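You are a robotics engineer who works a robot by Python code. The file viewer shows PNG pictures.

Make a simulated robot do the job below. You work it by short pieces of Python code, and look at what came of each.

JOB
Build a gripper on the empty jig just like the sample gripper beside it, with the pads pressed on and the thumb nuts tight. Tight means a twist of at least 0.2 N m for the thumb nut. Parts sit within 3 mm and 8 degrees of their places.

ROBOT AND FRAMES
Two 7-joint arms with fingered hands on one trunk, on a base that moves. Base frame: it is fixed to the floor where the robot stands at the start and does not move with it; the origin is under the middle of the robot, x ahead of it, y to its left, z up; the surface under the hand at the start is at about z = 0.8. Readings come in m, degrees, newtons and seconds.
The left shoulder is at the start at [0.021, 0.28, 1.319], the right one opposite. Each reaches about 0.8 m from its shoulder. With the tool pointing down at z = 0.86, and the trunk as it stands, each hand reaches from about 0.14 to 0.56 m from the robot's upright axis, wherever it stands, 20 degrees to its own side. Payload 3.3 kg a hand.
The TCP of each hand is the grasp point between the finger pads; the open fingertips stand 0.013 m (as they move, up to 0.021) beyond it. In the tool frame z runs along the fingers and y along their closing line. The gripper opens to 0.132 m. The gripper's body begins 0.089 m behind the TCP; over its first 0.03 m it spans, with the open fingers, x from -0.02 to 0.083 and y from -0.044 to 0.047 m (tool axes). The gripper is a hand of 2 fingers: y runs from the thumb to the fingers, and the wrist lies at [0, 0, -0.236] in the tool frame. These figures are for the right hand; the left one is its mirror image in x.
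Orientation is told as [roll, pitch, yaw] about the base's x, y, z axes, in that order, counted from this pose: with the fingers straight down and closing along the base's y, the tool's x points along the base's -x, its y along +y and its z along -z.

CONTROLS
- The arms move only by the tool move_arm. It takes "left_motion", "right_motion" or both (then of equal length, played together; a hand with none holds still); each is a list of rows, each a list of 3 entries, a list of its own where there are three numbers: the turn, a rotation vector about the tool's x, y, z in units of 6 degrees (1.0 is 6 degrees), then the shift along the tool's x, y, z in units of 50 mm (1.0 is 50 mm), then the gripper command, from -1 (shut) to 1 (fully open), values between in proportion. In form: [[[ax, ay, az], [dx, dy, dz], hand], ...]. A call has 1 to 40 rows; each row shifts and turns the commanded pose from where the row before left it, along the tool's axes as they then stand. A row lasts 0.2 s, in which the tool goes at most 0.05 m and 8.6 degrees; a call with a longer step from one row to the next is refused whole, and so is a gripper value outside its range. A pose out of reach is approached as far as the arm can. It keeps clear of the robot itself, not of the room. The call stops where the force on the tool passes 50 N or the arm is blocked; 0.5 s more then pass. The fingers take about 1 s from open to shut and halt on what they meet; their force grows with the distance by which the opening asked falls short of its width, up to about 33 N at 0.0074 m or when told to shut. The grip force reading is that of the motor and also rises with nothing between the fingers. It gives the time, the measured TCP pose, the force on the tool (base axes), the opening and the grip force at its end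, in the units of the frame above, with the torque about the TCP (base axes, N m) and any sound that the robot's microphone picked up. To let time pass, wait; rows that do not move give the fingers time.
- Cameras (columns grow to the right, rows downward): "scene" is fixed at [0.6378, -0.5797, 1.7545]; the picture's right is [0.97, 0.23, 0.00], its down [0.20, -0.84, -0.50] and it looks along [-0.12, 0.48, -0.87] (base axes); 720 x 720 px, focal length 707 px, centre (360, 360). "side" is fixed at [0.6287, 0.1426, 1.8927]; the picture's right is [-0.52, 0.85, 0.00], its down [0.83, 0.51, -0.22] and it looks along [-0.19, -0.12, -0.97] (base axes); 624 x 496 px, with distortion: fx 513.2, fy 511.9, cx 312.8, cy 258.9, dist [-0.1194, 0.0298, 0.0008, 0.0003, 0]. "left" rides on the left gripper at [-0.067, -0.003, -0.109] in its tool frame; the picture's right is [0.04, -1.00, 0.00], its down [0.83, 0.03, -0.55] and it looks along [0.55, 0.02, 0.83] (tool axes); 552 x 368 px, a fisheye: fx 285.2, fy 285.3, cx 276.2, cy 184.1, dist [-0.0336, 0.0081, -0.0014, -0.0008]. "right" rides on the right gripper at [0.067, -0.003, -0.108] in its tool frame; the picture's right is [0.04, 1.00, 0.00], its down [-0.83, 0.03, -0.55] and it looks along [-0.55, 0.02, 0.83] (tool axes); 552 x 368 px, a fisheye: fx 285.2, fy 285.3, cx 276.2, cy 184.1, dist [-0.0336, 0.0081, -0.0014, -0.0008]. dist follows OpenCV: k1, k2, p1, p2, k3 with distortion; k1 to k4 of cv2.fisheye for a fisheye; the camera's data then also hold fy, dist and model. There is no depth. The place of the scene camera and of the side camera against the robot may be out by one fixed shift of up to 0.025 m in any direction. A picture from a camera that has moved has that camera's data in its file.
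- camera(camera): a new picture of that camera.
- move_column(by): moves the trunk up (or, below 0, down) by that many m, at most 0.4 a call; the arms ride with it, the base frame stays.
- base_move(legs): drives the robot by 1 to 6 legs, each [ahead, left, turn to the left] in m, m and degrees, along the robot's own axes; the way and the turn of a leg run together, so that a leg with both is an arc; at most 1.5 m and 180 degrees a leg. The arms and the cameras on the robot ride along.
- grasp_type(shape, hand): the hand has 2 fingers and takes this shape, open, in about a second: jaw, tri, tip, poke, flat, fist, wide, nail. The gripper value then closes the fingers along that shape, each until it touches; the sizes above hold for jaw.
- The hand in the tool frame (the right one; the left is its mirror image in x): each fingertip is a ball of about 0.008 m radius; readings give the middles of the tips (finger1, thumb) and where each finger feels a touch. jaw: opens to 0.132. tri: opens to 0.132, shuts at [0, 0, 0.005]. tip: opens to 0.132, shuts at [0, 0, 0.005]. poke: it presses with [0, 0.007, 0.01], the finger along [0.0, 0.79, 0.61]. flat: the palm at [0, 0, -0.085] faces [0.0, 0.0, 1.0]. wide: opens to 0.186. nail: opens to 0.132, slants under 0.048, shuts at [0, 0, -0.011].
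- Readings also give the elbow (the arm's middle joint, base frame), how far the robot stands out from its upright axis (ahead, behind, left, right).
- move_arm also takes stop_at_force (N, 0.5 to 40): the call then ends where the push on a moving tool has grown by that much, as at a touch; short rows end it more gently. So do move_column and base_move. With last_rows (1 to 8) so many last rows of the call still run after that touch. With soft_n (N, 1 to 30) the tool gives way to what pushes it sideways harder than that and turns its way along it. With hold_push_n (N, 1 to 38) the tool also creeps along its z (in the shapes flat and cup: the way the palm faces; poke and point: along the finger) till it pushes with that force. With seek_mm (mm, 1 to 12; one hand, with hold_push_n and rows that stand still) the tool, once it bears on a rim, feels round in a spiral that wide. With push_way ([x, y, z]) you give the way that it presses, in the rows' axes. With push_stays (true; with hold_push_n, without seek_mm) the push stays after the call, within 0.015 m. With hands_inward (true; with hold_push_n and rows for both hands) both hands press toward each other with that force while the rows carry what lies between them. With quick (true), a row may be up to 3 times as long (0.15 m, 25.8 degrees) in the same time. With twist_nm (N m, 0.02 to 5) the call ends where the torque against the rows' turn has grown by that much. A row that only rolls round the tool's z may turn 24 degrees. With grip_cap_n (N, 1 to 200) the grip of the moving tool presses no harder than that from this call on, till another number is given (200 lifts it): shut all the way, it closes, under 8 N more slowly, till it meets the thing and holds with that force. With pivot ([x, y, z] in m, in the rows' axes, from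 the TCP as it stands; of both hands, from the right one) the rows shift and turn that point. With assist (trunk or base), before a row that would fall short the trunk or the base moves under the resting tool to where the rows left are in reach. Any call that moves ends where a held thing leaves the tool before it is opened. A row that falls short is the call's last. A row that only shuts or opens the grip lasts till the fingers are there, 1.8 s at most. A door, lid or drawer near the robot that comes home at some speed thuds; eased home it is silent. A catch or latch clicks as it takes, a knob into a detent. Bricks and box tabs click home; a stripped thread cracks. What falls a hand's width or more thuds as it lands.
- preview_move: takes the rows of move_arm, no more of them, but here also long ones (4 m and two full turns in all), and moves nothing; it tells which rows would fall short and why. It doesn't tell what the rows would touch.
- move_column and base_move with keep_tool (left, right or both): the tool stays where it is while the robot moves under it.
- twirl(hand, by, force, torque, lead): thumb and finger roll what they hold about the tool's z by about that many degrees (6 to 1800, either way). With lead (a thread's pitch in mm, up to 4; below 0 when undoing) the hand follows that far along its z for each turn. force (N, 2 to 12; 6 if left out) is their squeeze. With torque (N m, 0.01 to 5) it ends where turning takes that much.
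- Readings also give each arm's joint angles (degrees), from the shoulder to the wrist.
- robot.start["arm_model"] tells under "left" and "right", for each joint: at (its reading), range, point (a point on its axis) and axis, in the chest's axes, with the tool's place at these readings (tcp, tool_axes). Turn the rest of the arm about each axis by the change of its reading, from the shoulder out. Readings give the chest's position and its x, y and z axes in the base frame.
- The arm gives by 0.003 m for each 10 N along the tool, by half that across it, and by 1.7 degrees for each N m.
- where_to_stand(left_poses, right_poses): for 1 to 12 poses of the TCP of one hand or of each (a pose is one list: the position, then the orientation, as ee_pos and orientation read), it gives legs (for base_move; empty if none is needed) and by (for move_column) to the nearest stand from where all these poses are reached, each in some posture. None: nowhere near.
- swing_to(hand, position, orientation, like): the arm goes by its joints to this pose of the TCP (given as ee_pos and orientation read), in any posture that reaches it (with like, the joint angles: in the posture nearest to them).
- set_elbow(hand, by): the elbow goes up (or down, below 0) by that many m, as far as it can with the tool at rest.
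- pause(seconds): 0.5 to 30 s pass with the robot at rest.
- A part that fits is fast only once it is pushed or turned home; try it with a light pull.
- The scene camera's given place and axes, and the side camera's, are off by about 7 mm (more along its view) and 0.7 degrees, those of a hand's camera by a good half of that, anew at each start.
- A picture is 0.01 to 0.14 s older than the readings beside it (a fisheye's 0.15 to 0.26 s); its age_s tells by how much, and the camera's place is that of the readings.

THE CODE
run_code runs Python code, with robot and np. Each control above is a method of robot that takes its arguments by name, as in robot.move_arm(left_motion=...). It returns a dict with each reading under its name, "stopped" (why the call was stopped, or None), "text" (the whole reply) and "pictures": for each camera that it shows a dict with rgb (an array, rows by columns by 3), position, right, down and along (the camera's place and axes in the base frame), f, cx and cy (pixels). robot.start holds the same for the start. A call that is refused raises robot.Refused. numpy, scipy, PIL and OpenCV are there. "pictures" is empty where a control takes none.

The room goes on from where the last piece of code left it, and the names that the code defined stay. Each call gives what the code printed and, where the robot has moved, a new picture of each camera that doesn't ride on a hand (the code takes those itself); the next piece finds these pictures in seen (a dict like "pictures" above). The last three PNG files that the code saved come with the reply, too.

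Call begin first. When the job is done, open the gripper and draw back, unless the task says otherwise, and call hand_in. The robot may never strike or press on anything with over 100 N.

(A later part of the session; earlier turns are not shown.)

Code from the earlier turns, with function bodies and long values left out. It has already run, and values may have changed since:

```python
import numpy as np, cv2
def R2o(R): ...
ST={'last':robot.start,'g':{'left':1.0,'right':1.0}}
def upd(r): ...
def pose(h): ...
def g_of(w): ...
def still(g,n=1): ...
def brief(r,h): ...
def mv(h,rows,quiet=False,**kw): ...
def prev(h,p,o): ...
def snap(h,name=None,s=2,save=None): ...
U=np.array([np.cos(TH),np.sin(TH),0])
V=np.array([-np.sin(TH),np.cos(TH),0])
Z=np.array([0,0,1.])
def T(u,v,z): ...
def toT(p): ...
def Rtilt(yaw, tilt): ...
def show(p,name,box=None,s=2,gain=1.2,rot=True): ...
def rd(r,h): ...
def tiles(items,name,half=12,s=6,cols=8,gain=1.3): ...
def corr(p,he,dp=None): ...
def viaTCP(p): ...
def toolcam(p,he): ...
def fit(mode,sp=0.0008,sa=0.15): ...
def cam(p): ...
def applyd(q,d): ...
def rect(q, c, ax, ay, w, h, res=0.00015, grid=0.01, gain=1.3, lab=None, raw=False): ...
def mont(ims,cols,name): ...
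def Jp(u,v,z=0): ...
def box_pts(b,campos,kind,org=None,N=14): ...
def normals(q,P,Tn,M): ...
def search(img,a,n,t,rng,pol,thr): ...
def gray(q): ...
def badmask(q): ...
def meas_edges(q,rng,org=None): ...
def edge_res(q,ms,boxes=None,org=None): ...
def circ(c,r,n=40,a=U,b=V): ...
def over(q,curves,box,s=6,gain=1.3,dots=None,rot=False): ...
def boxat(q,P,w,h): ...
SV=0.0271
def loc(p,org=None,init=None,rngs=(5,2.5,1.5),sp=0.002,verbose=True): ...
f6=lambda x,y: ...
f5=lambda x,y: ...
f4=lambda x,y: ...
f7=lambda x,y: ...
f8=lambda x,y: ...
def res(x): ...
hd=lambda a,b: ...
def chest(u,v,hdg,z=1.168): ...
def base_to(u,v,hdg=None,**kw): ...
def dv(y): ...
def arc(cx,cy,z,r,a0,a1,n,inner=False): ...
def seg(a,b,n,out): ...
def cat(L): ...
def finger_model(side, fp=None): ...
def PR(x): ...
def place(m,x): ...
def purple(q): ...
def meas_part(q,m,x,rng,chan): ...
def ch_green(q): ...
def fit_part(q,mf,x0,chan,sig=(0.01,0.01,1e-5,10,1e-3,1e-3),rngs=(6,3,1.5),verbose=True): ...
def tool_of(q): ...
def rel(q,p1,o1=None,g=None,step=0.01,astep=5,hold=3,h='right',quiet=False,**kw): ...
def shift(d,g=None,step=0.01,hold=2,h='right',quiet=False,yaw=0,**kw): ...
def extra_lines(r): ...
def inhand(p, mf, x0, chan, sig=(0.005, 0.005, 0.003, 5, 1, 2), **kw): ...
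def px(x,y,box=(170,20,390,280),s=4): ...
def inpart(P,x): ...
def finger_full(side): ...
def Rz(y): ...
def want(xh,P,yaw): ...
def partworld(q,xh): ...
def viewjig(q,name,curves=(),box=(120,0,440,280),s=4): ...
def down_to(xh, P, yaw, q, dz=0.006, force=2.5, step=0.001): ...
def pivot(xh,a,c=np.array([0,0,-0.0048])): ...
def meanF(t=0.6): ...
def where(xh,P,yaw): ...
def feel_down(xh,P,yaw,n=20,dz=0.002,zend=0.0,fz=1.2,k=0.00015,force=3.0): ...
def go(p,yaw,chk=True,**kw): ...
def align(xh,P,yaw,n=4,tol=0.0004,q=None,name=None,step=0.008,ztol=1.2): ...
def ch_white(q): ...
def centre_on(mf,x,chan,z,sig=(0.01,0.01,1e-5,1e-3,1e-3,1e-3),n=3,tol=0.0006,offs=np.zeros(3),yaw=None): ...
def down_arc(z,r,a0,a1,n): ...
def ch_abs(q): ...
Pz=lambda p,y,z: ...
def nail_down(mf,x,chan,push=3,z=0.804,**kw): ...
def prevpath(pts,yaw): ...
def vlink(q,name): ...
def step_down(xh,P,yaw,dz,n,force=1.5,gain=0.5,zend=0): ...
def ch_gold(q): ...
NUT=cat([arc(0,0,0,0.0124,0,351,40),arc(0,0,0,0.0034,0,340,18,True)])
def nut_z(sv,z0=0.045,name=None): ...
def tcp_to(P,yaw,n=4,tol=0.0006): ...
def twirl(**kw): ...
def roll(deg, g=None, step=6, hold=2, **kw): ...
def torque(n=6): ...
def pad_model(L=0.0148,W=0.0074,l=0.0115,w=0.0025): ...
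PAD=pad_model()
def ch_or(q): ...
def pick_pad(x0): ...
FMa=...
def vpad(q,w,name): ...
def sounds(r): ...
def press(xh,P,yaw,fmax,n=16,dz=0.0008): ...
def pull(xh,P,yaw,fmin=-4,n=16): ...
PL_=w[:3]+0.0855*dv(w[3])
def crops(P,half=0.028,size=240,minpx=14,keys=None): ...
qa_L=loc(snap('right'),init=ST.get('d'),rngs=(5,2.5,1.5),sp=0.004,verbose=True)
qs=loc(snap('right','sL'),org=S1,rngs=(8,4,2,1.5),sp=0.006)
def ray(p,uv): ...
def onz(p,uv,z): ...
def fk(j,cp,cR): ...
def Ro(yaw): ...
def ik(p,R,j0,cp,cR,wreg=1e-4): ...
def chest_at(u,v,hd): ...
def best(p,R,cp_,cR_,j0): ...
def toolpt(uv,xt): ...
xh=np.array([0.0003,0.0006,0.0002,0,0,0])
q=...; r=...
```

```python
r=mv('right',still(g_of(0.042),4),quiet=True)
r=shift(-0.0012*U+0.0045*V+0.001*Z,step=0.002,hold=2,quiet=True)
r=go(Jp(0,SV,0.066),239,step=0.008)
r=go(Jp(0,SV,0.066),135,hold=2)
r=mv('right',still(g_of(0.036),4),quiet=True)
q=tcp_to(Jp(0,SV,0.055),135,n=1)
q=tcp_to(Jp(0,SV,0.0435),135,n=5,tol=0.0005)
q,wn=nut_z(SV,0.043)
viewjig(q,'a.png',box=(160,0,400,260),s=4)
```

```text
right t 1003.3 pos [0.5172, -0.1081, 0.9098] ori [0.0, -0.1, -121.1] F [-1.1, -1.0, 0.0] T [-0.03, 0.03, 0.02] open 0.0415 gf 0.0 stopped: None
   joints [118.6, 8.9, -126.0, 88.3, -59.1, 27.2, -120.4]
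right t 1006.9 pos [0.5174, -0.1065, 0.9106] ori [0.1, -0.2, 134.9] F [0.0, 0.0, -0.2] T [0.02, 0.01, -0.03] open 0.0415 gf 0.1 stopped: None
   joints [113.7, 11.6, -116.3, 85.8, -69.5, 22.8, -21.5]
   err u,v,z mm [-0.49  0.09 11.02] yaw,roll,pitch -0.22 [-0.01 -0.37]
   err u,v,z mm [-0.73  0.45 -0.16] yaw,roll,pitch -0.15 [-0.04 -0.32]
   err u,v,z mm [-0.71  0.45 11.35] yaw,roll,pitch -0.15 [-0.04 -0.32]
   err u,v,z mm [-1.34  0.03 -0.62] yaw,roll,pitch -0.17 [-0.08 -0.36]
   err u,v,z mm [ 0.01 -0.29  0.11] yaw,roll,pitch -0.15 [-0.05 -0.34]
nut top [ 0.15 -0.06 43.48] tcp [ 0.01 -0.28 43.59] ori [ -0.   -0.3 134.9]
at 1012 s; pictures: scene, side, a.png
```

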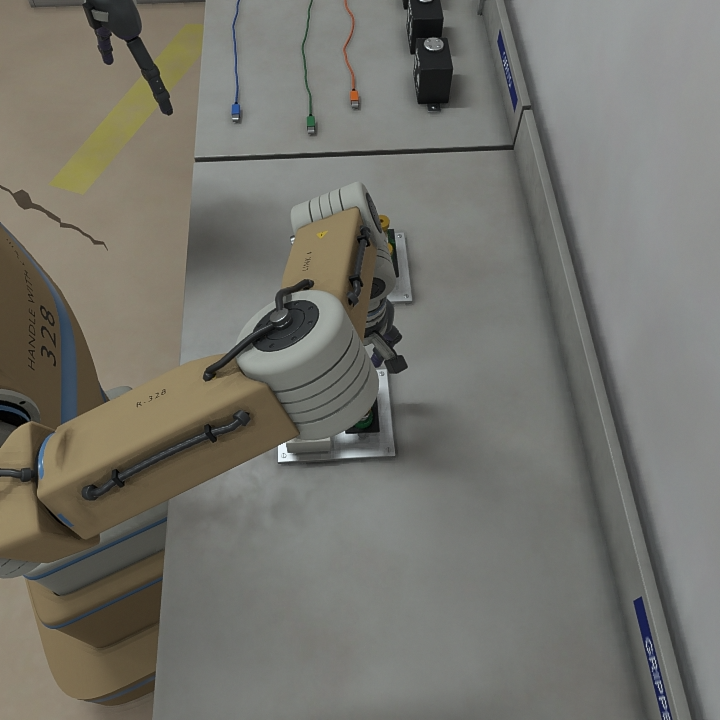

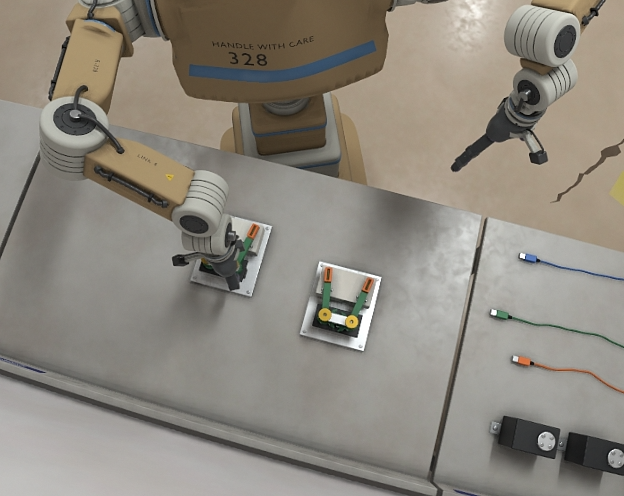

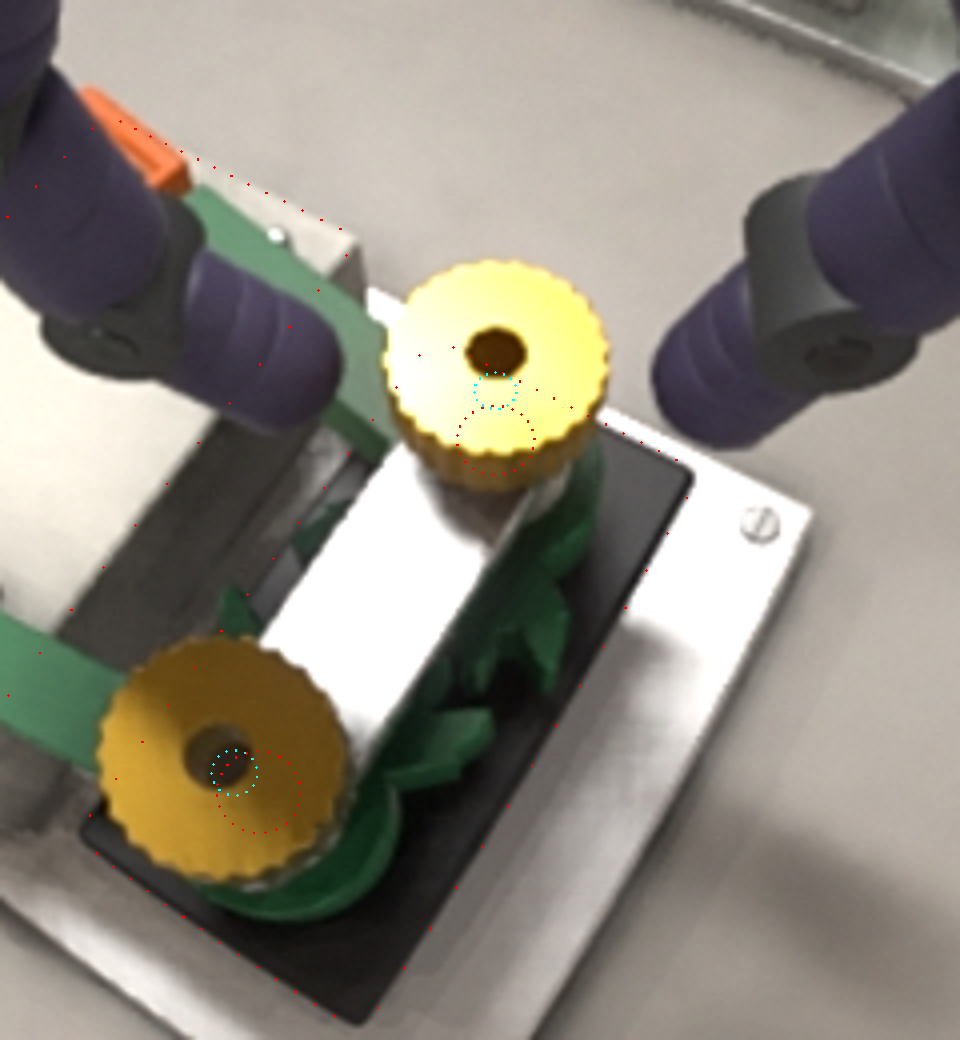

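```python
T0,_=torque(8); print('free',T0.round(3))
r=mv('right',still(-1,5),grip_cap_n=28); extra_lines(r)
Tq,r=torque(6); print('gripped',(Tq-T0).round(3))
tot=0; last=0
for i in range(30):
    d=6 if last<0.15 else 4 if last<0.25 else 3
    r=roll(d,quiet=True); s_=sounds(r); tot+=d
    Tq,r=torque(6); last=(Tq-T0)[2]
    print(tot,(Tq-T0).round(3),'F',r['right_ft_force'],r['right_opening'],s_+sounds(r))
    if abs(last)>0.305 or tot>=100 or np.linalg.norm(r['right_ft_force'])>12: break
```

```text
free [0.012 0.001 0.016]
right t 1016.1 pos [0.5195, -0.1068, 0.8887] ori [0.1, -0.3, 135.1] F [1.6, 0.6, -0.7] T [0.01, 0.03, 0.02] open 0.0216 gf 27.7 stopped: None
   | right_mean force: [0.5, 0.46, 0.16]
   | right_fingertips: [[0.0001, 0.0173, 0.0042], [0.0002, -0.016, 0.0036]]
   | right_touch: [[0.0, 0.0133, 0.0036], [0.0018, -0.0121, 0.0039]]
gripped [-0.039  0.     0.049]
6 [-0.014 -0.005  0.147] F [2.9, 2.2, 0.9] 0.0216 []
12 [-0.014  0.009  0.157] F [1.6, -1.1, 1.0] 0.0216 []
16 [-0.006  0.     0.195] F [1.0, 2.6, -0.1] 0.0216 []
20 [-0.016  0.012  0.182] F [1.3, 2.7, 1.0] 0.0216 []
24 [-0.018  0.     0.187] F [1.0, -1.1, -2.8] 0.0213 []
28 [0.006 0.01  0.08 ] F [0.7, 2.7, -1.3] 0.0212 []
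34 [0.022 0.035 0.174] F [-1.5, 6.0, -3.0] 0.0209 []
38 [0.019 0.04  0.204] F [0.6, 7.4, -1.9] 0.0208 []
42 [0.019 0.02  0.215] F [2.8, 6.7, -1.2] 0.0207 []
46 [0.024 0.042 0.209] F [0.5, 6.9, -1.6] 0.0207 []
50 [-0.003  0.004  0.162] F [2.8, 3.5, -1.4] 0.0206 []
54 [0.014 0.012 0.22 ] F [0.9, 2.5, -0.7] 0.0206 []
58 [-0.003 -0.001  0.24 ] F [3.6, 2.2, -1.0] 0.0206 []
62 [-0.001  0.005  0.24 ] F [3.1, 0.5, 0.4] 0.0207 []
66 [-0.009  0.012  0.25 ] F [2.1, 1.3, -1.5] 0.0206 []
69 [-0.009  0.     0.264] F [2.9, 1.4, 0.2] 0.0207 []
72 [-0.026  0.005  0.299] F [3.9, 2.4, -0.9] 0.0207 []
75 [0.009 0.015 0.325] F [3.1, 2.2, -0.5] 0.0206 []
at 1064 s; pictures: scene, side
```

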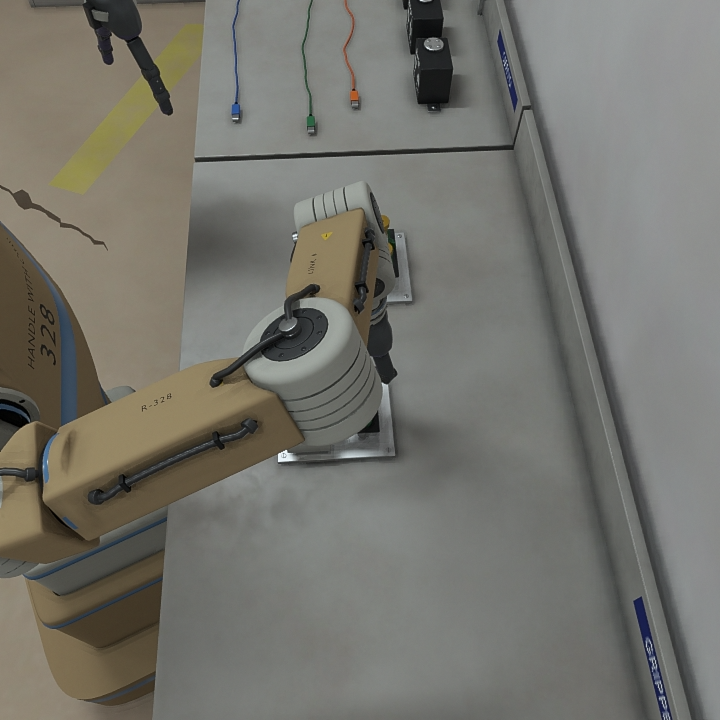

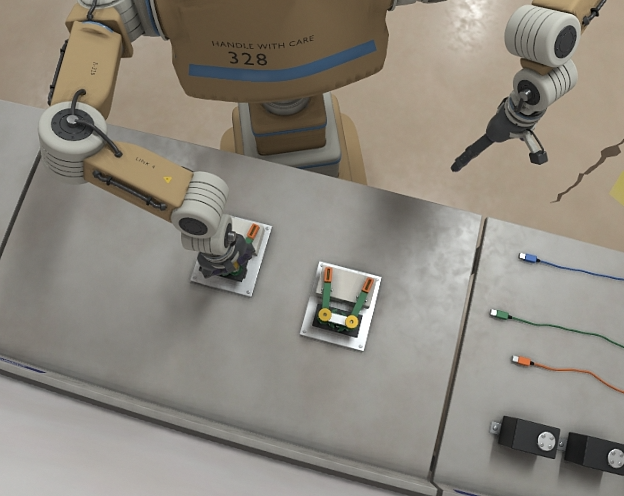

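```python
r=mv('right',still(g_of(0.038),6)); print(ST['g'])
q,wn=nut_z(SV,0.043)
r=shift([0,0,0.024],step=0.008,hold=1,quiet=True)
r=go(Jp(0,-SV,0.0675),125,step=0.012,hold=2)
q=tcp_to(Jp(0,-SV,0.055),125,n=1)
q=tcp_to(Jp(0,-SV,0.0435),125,n=5,tol=0.0005)
q,wn=nut_z(-SV,0.043); qn0=q
viewjig(q,'a.png',box=(160,40,400,300),s=4)
```

```text
right t 1065.9 pos [0.5195, -0.107, 0.8895] ori [0.3, -0.5, 60.1] F [0.1, 0.4, 0.1] T [0.0, 0.01, -0.01] open 0.0386 gf 0.1 stopped: None
{'left': 1.0, 'right': -0.4242424242424243}
nut top [ 0.15 -0.38 43.09] tcp [-0.32  0.2  45.34] ori [ 0.2 -0.5 60.1]
right t 1069.3 pos [0.5347, -0.1615, 0.9122] ori [0.3, 0.3, 125.0] F [1.0, 0.0, -0.3] T [0.03, 0.04, -0.03] open 0.0386 gf 0.1 stopped: None
   joints [120.8, 19.1, -125.8, 98.6, -61.1, 23.3, -8.2]
   err u,v,z mm [-0.08 -1.55 12.42] yaw,roll,pitch -0.87 [0.19 0.27]
   err u,v,z mm [-1.18 -0.29 -0.22] yaw,roll,pitch 0.27 [ 0.06 -0.07]
   err u,v,z mm [-1.19 -0.29 11.27] yaw,roll,pitch 0.27 [ 0.06 -0.07]
   err u,v,z mm [ 0.57 -0.43 -0.34] yaw,roll,pitch 0.25 [ 0.08 -0.1 ]
   err u,v,z mm [ 0.54 -0.44 -0.33] yaw,roll,pitch 0.26 [ 0.09 -0.08]
   err u,v,z mm [0.31 0.77 0.62] yaw,roll,pitch 0.26 [ 0.05 -0.08]
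   err u,v,z mm [0.3  0.74 0.57] yaw,roll,pitch 0.23 [ 0.04 -0.08]
   err u,v,z mm [-0.04 -0.03 -0.55] yaw,roll,pitch 0.26 [ 0.04 -0.05]
nut top [ 0.07 -0.02 43.7 ] tcp [-0.04 -0.03 42.96] ori [  0.   -0.  125.3]
at 1076 s; pictures: scene, side, a.png
```

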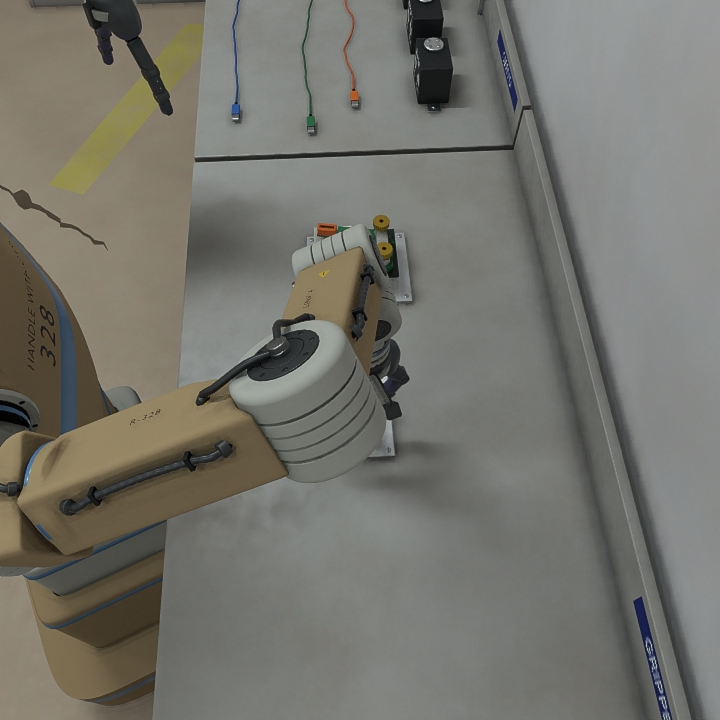

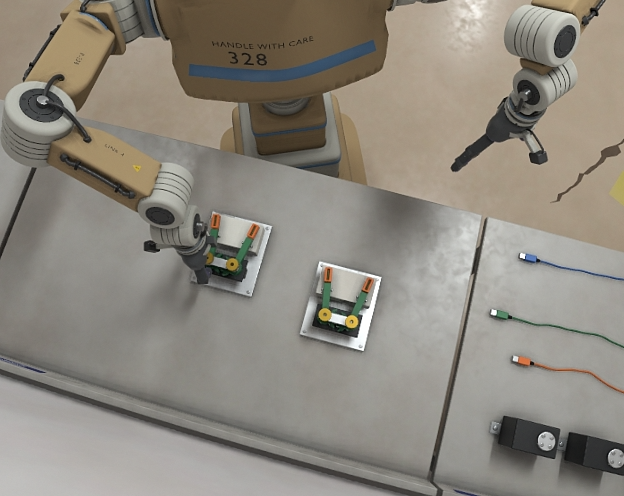

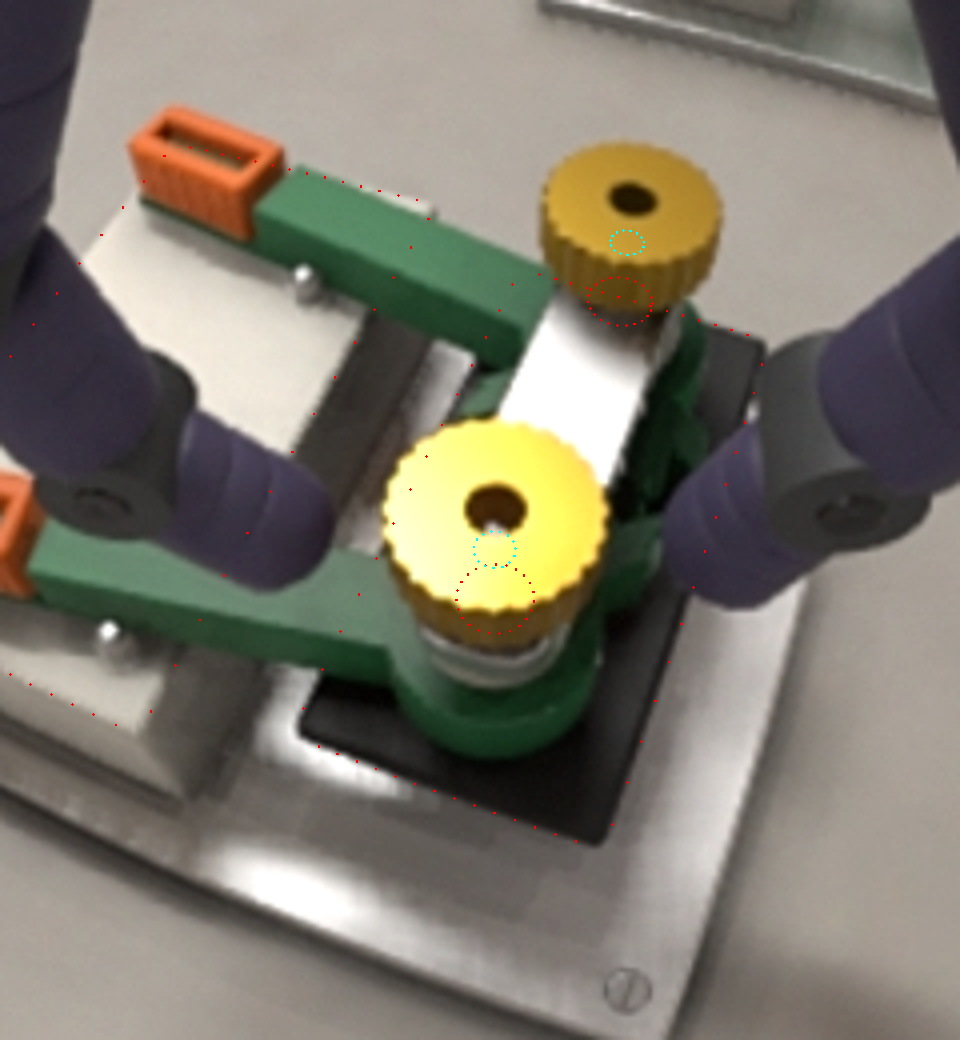

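```python
T0,_=torque(8); print('free',T0.round(3))
r=mv('right',still(-1,5),grip_cap_n=28,quiet=True)
Tq,r=torque(6); print('gripped',(Tq-T0).round(3))
tot=0
for i in range(12):
    d=2
    r=roll(d,quiet=True); s_=sounds(r); tot+=d
    Tq,r=torque(5); last=(Tq-T0)[2]
    print(tot,(Tq-T0).round(3),'F',r['right_ft_force'],r['right_opening'],s_+sounds(r))
    if abs(last)>0.275 or np.linalg.norm(r['right_ft_force'])>12: break
r=mv('right',still(g_of(0.038),6)); print(ST['g'])
q,wn=nut_z(-SV,0.043)
r=shift([0,0,0.03],step=0.008,hold=1,quiet=True)
```

```text
free [-0.016 -0.008 -0.001]
gripped [-0.     0.036  0.018]
2 [-0.008  0.044  0.069] F [1.5, -2.2, 0.2] 0.0225 []
4 [-0.008  0.03   0.159] F [1.4, -2.5, -2.0] 0.0225 []
6 [-0.012  0.024  0.221] F [1.0, -1.9, -2.6] 0.0225 []
8 [-0.006  0.032  0.261] F [0.7, -0.7, -3.9] 0.0225 []
10 [-0.004  0.026  0.295] F [1.5, 0.1, 0.4] 0.0226 []
right t 1096.6 pos [0.5339, -0.1594, 0.8878] ori [0.4, 0.1, 115.6] F [0.1, -0.3, 0.3] T [0.0, -0.02, -0.01] open 0.0379 gf 0.0 stopped: None
{'left': 1.0, 'right': -0.4242424242424243}
nut top [ 0.15 -0.02 43.48] tcp [-0.53  0.31 43.36] ori [  0.3   0.1 115.6]
at 1098 s; pictures: scene, side
```

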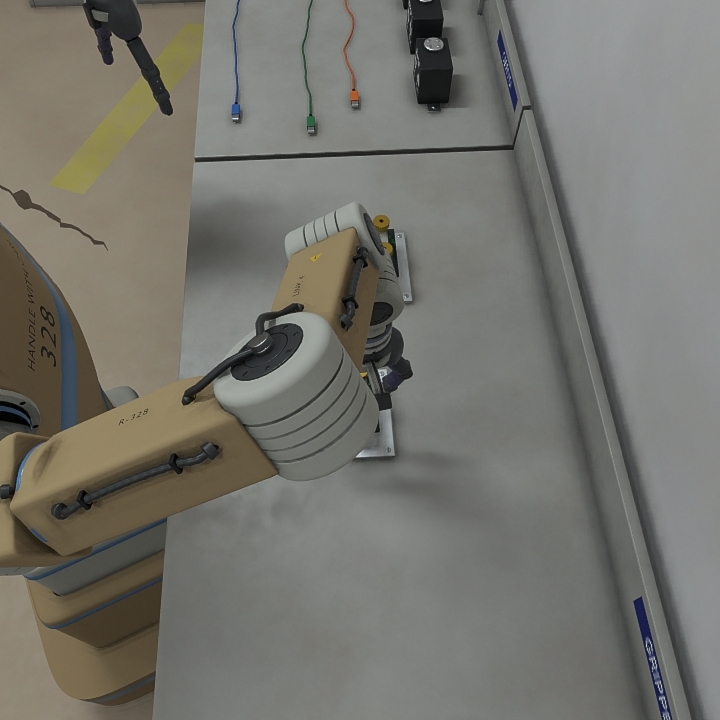

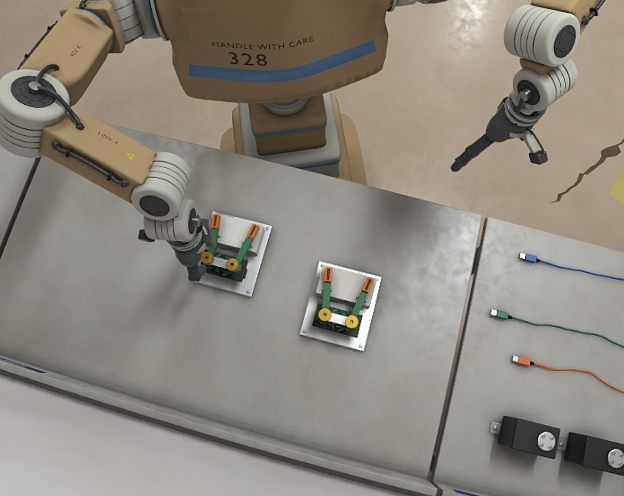

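```python
r=go(np.r_[PL_[:2],0.92],187.1,step=0.02)
r=mv('right',still(g_of(0.026),4),quiet=True)
r=go(np.r_[PL_[:2],0.885],187.1,step=0.01,hold=3)
q=loc(snap('right'),rngs=(8,4,2.5,1.5),sp=0.005); ST['d']=q['d']
xp=fit_part(q,PAD,np.r_[PL_,187.1,0,0],ch_or,sig=(0.003,0.003,1e-5,3,1e-3,1e-3)); print(toT(xp[:3]-PL_)*1000)
q=tcp_to(xp[:3]+[0,0,0.0015],187.1,n=4,tol=0.0007)
w=fit_part(q,FMa,np.r_[Jp(0,SV,0.014),187.1,0,0],ch_green,sig=(0.0004,0.0004,1e-5,2,0.01,0.01))
vpad(q,w,'a.png')
```

```text
right t 1100.5 pos [0.4328, -0.118, 0.9196] ori [0.0, 0.0, -172.9] F [-0.6, -0.8, 0.3] T [0.01, 0.0, -0.04] open 0.0379 gf 0.0 stopped: None
   joints [125.5, 5.3, -123.1, 105.9, -52.9, 24.4, -48.3]
right t 1103.4 pos [0.4334, -0.1209, 0.8862] ori [0.0, 0.1, -173.0] F [0.5, -0.4, -0.2] T [0.01, 0.01, -0.02] open 0.0255 gf 0.1 stopped: None
   joints [120.7, 4.7, -125.1, 105.8, -51.6, 19.3, -48.3]
loc d mm [ 0.11 -0.5  -1.39] deg [ 0.02  0.04 -0.21] n 34 inl 30 med 0.09
part [ 433.12 -117.87  861.5 ] [186.67  -0.    -0.  ] n 50 of 74 med 0.3
[-0.2872  1.0225 -0.0004]
   err u,v,z mm [-1.21 -3.51 21.27] yaw,roll,pitch -0.28 [-0.07  0.  ]
   err u,v,z mm [0.11 0.69 0.32] yaw,roll,pitch -0.14 [-0.08 -0.08]
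part [ 518.7  -107.77  858.5 ] [186.83  -0.     0.  ] n 56 of 76 med 0.2
finger moved [ 0.    0.01 -0.  ]
at 1105 s; pictures: scene, side, a.png
```

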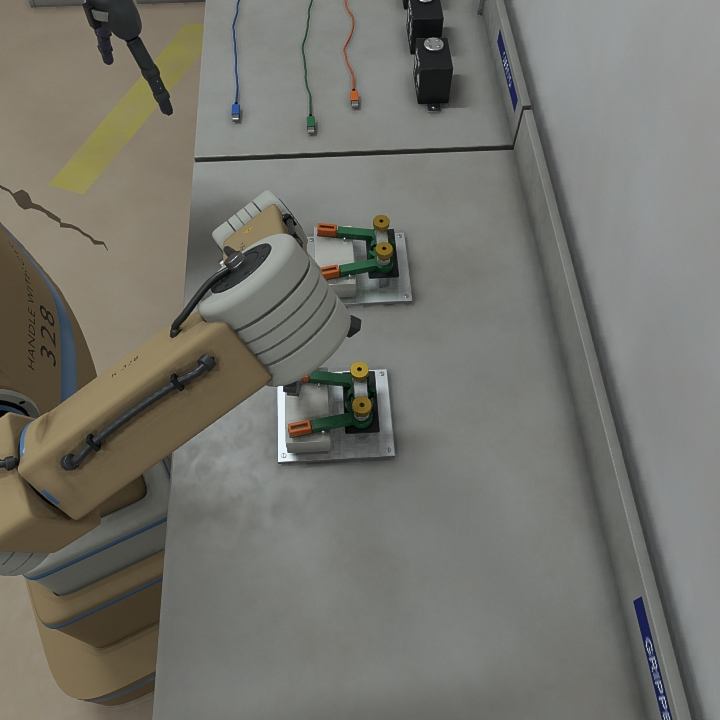

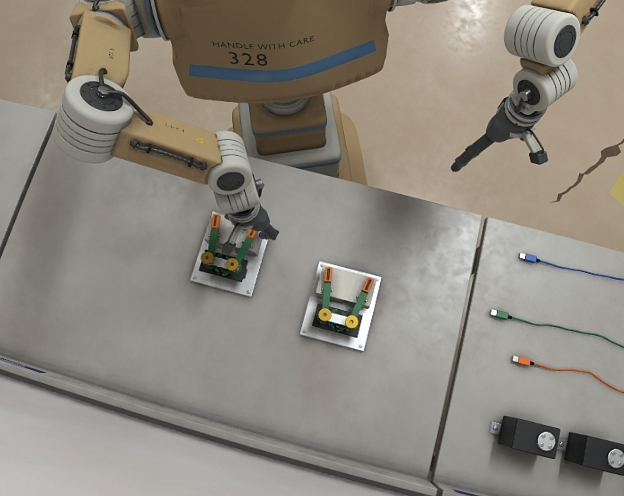

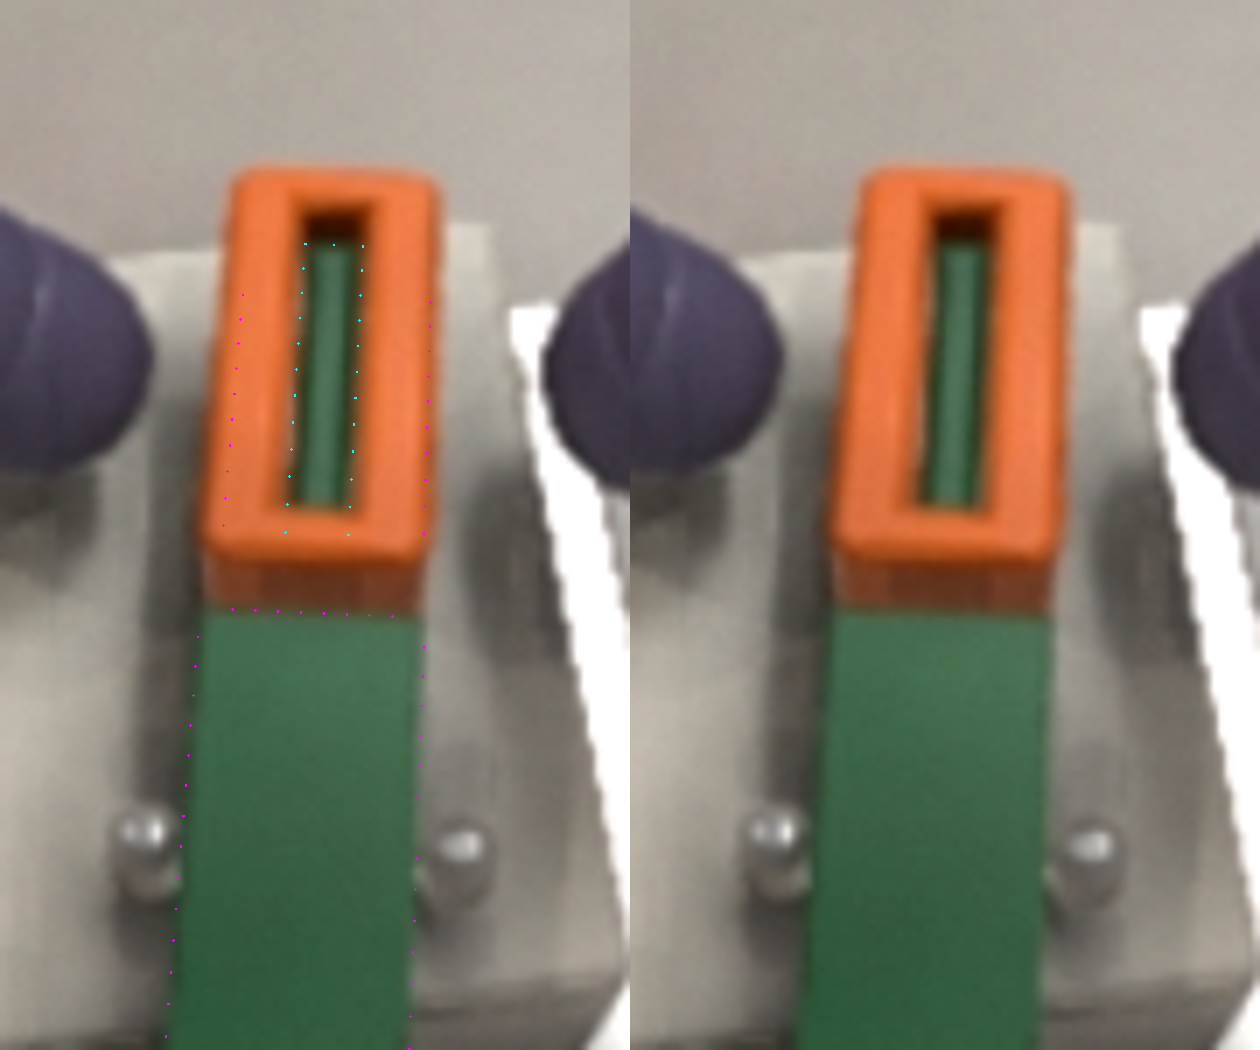

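```python
def pulltest(w,name,fmin=-2.5,zmax=3.6):
    r=mv('right',still(-1,5),grip_cap_n=22,quiet=True); F,r=meanF(0.8); print('gripped',F,r['right_opening'])
    q0=loc(snap('right'),init=ST.get('d'),rngs=(5,2.5,1.5),sp=0.004,verbose=False); z0=tool_of(q0)[0][2]
    for i in range(10):
        lat=np.clip(F[:2]*0.00008,-0.0003,0.0003) if np.hypot(*F[:2])>1.5 else np.zeros(2)
        r=shift(np.r_[lat,0.0007],hold=2,quiet=True); s_=sounds(r); F,r=meanF(0.8)
        q=loc(snap('right'),init=ST.get('d'),rngs=(5,2.5,1.5),sp=0.004,verbose=False); dz=(tool_of(q)[0][2]-z0)*1000
        print('  up',round(dz,2),'F',toT(F).round(1),s_)
        if F[2]<fmin or dz>zmax: break
    mont([over(q0,[],(235,70,325,220),7,rot=True,gain=1.3),over(q,[],(235,70,325,220),7,rot=True,gain=1.3)],2,name)
    return dz
dz=pulltest(w,'a.png')
```

```text
gripped [ 0.22 -0.25  0.26] 0.0113
  up 0.02 F [ 0.1 -0.4 -0.2] []
  up 0.43 F [ 1.4 -0.4  0.1] []
  up 0.85 F [ 2.  -0.1 -1. ] []
  up 2.76 F [ 0.  -0.1 -0.1] []
  up 2.74 F [-0.   0.   0.1] []
  up 4.55 F [-0.1 -0.  -0.1] []
at 1117 s; pictures: scene, side, a.png
```

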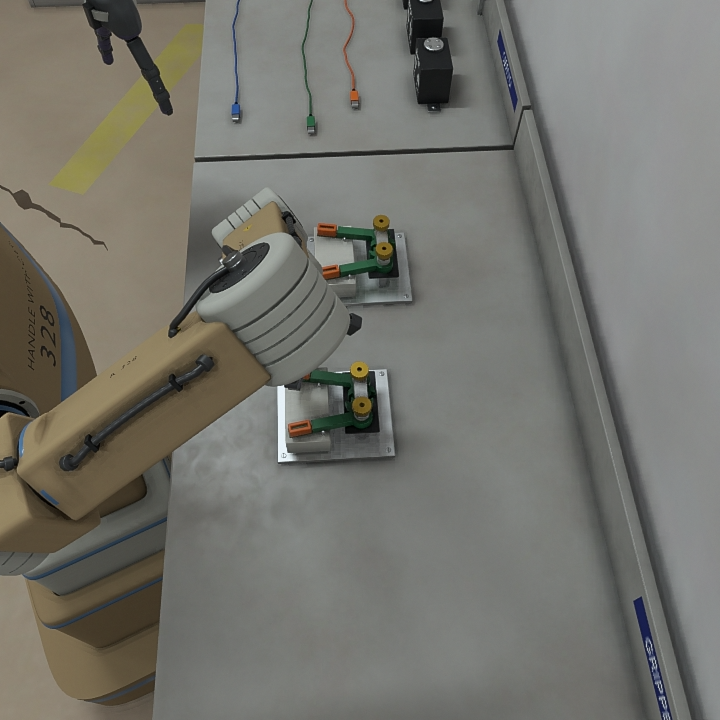

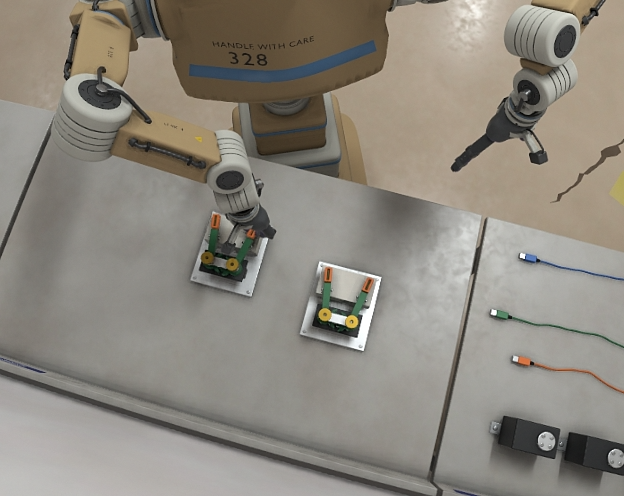

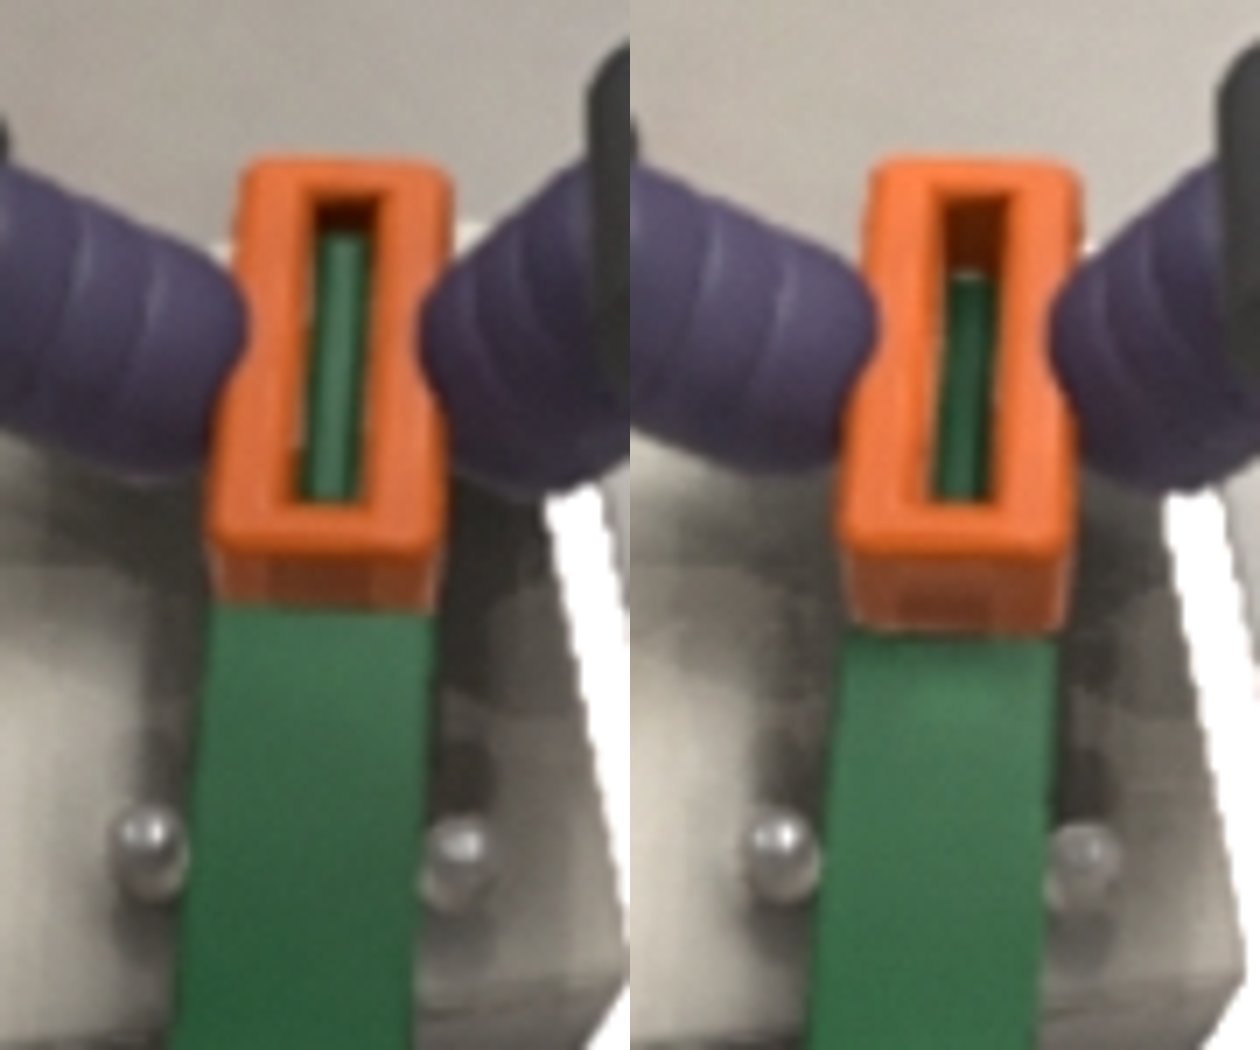

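```python
F=np.zeros(3)
for i in range(10):
    lat=np.clip(F[:2]*0.00015,-0.0004,0.0004) if np.hypot(*F[:2])>0.7 else np.zeros(2)
    r=shift(np.r_[lat,-0.001],hold=2,quiet=True); s_=sounds(r); F,r=meanF(0.6)
    q=loc(snap('right'),init=ST.get('d'),rngs=(5,2.5,1.5),sp=0.004,verbose=False)
    print('  tcp',(toT(tool_of(q)[0]-PL_)*1000).round(2),r['right_ee_pos'][2],'F',toT(F).round(1),s_)
    if F[2]>4: break
r=mv('right',still(g_of(0.026),6))
q=loc(snap('right'),init=ST.get('d'),rngs=(5,2.5,1.5),sp=0.004,verbose=False); vpad(q,w,'a.png')
r=shift([0,0,0.03],step=0.01,hold=2)
# zoomed comparison of the earlier same-view pictures
mont([over(qa_L,[],(255,95,305,170),12,rot=True),over(qs,[],(255,91,305,166),12,rot=True)],2,'b.png')
```

```text
tcp [1.04 2.   5.  ] 0.8659 F [-1.2 -0.6  0. ] []
  tcp [0.65 1.45 3.89] 0.8662 F [ 0.1 -0.1 -0.1] []
  tcp [0.99 1.84 2.7 ] 0.865 F [-1.3  0.1  0.3] []
  tcp [0.47 2.2  1.45] 0.8631 F [-0.2  0.  -0.2] []
  tcp [0.08 2.34 0.45] 0.8617 F [ 0.5 -0.8  0.5] []
  tcp [0.06 2.36 0.44] 0.8617 F [-0.  -0.9  0.6] []
  tcp [0.56 2.05 0.22] 0.8615 F [-0.4 -0.7  5.4] []
right t 1128.8 pos [0.4338, -0.1171, 0.8624] ori [0.0, 0.1, -173.0] F [0.9, -0.3, -0.3] T [0.02, 0.02, 0.01] open 0.0275 gf 0.1 stopped: None
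finger moved [ 0.58  1.18 -0.  ]
right t 1129.8 pos [0.434, -0.1175, 0.8915] ori [0.0, 0.1, -173.0] F [0.7, -0.5, 0.4] T [0.0, 0.02, 0.0] open 0.0275 gf 0.0 stopped: None
at 1130 s; pictures: scene, side, a.png, b.png
```

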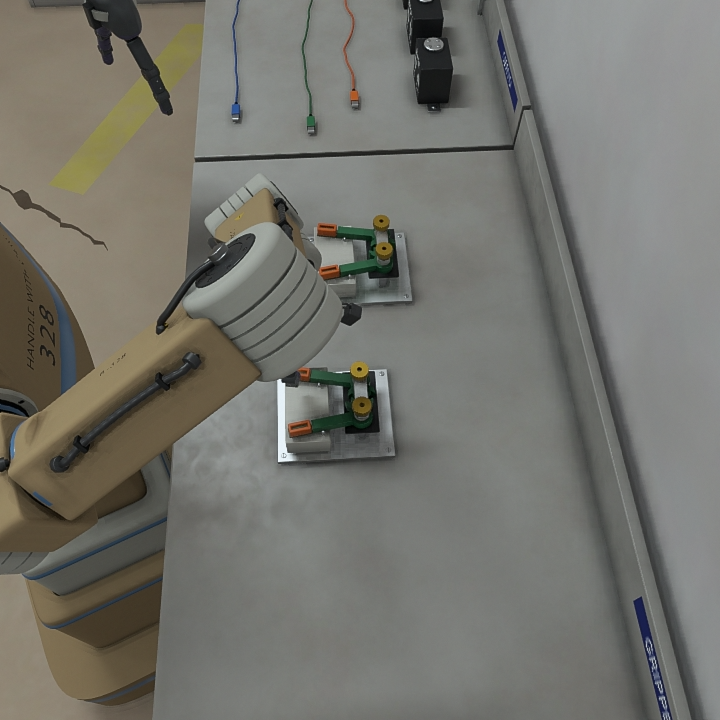

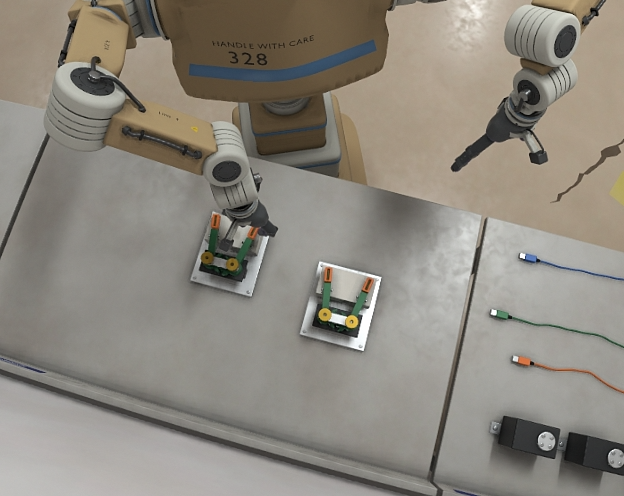

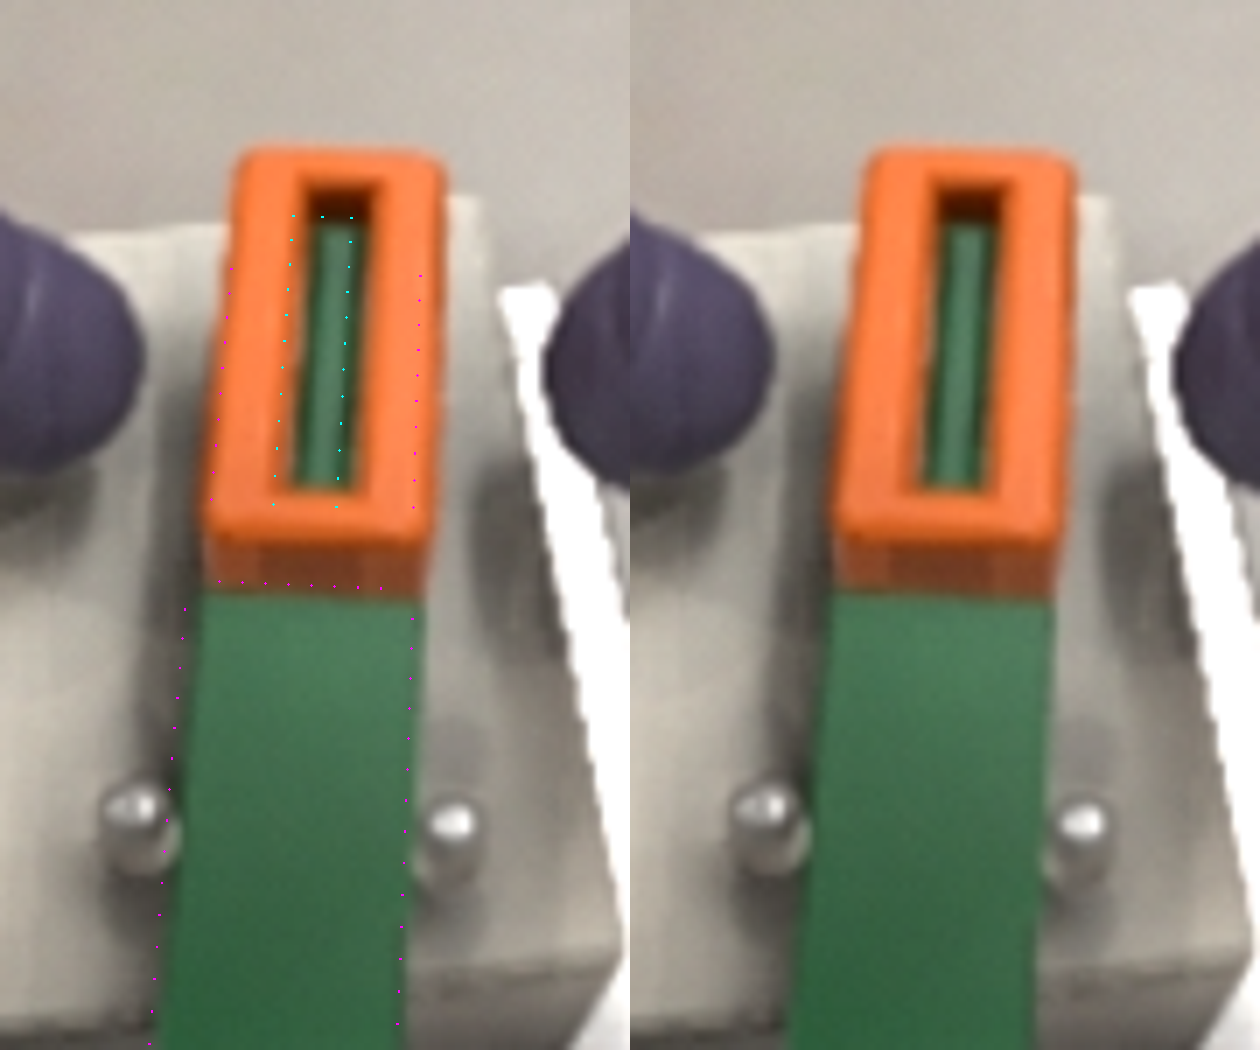

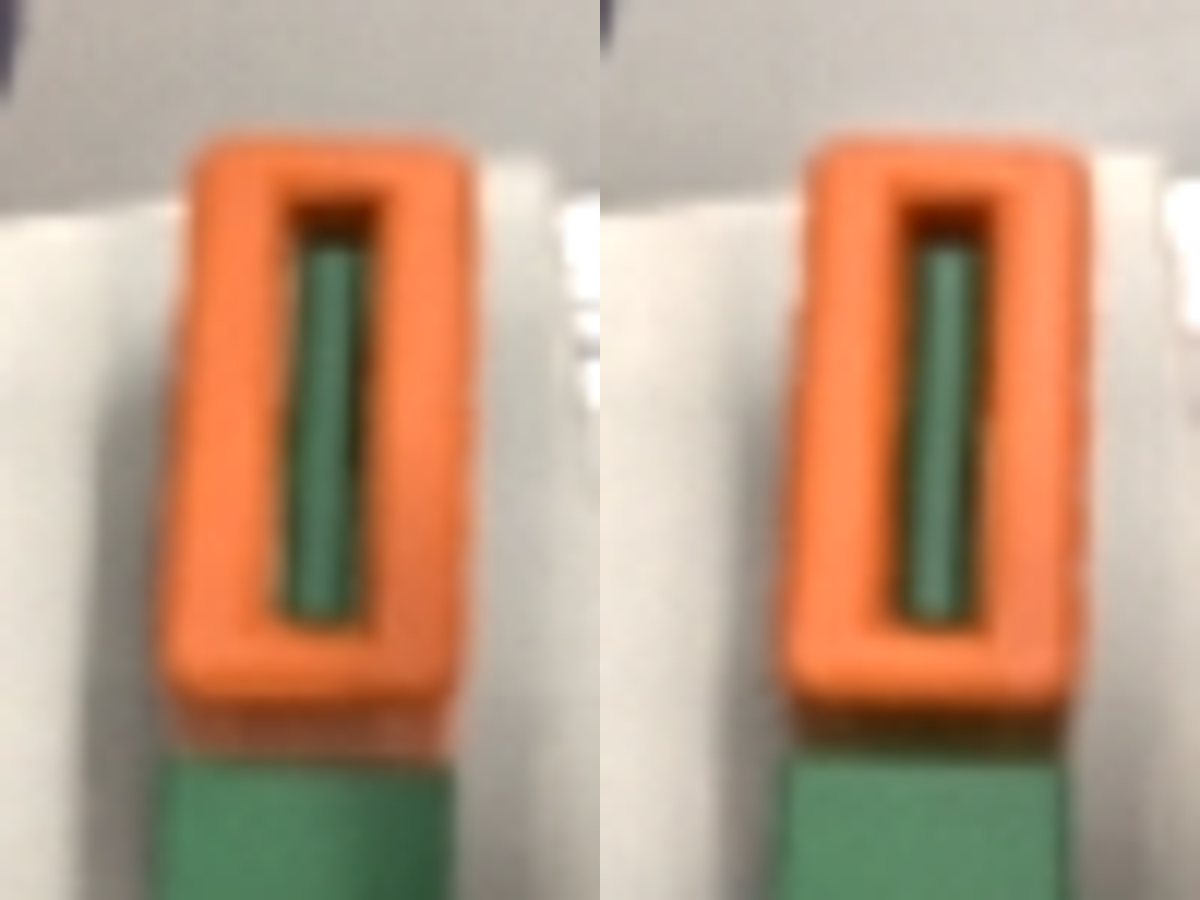

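```python
r=shift([0,0,0.008],hold=0,quiet=True)
r=mv('right',still(-1,5),grip_cap_n=30,quiet=True); extra_lines(r)
r=go(np.r_[PL_[:2],0.895],97,hold=3)
q=loc(snap('right'),rngs=(8,4,2.5,1.5),sp=0.005); ST['d']=q['d']
xp=fit_part(q,PAD,np.r_[PL_,187.1,0,0],ch_or,sig=(0.002,0.002,1e-5,2,1e-3,1e-3)); print(toT(xp[:3]-PL_)*1000)
PLc=xp[:3].copy()
q=tcp_to(PLc+[0,0,0.017],97,n=4,tol=0.0006)
over(q,[place(PAD,xp)[0]],(200,90,360,240),6,rot=True).save('a.png')
```

```text
| right_mean force: [-0.07, -0.21, 0.2]
   | right_fingertips: [[0.0003, 0.0044, 0.005], [-0.0002, -0.0051, 0.0032]]
right t 1136.1 pos [0.4339, -0.1194, 0.896] ori [0.3, -0.1, 97.2] F [-0.2, -0.3, -0.2] T [0.03, -0.03, -0.01] open 0.0 gf 30.2 stopped: None
   joints [114.5, 8.5, -113.4, 103.7, -65.3, 17.0, 37.1]
loc d mm [-0.72 -0.4   0.69] deg [ 0.02 -0.01 -0.25] n 37 inl 33 med 0.09
part [ 433.71 -116.8   861.5 ] [187.64   0.     0.  ] n 41 of 74 med 0.54
[0.5928 1.882  0.0003]
   err u,v,z mm [-2.17 -2.82 17.8 ] yaw,roll,pitch 0.12 [ 0.18 -0.11]
   err u,v,z mm [ 0.29 -0.1   1.71] yaw,roll,pitch 0.24 [ 0.27 -0.1 ]
   err u,v,z mm [0.45 0.87 0.1 ] yaw,roll,pitch -0.19 [ 0.14 -0.17]
   err u,v,z mm [-0.42 -0.28  0.21] yaw,roll,pitch 0.21 [ 0.2  -0.12]
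at 1140 s; pictures: scene, side, a.png
```

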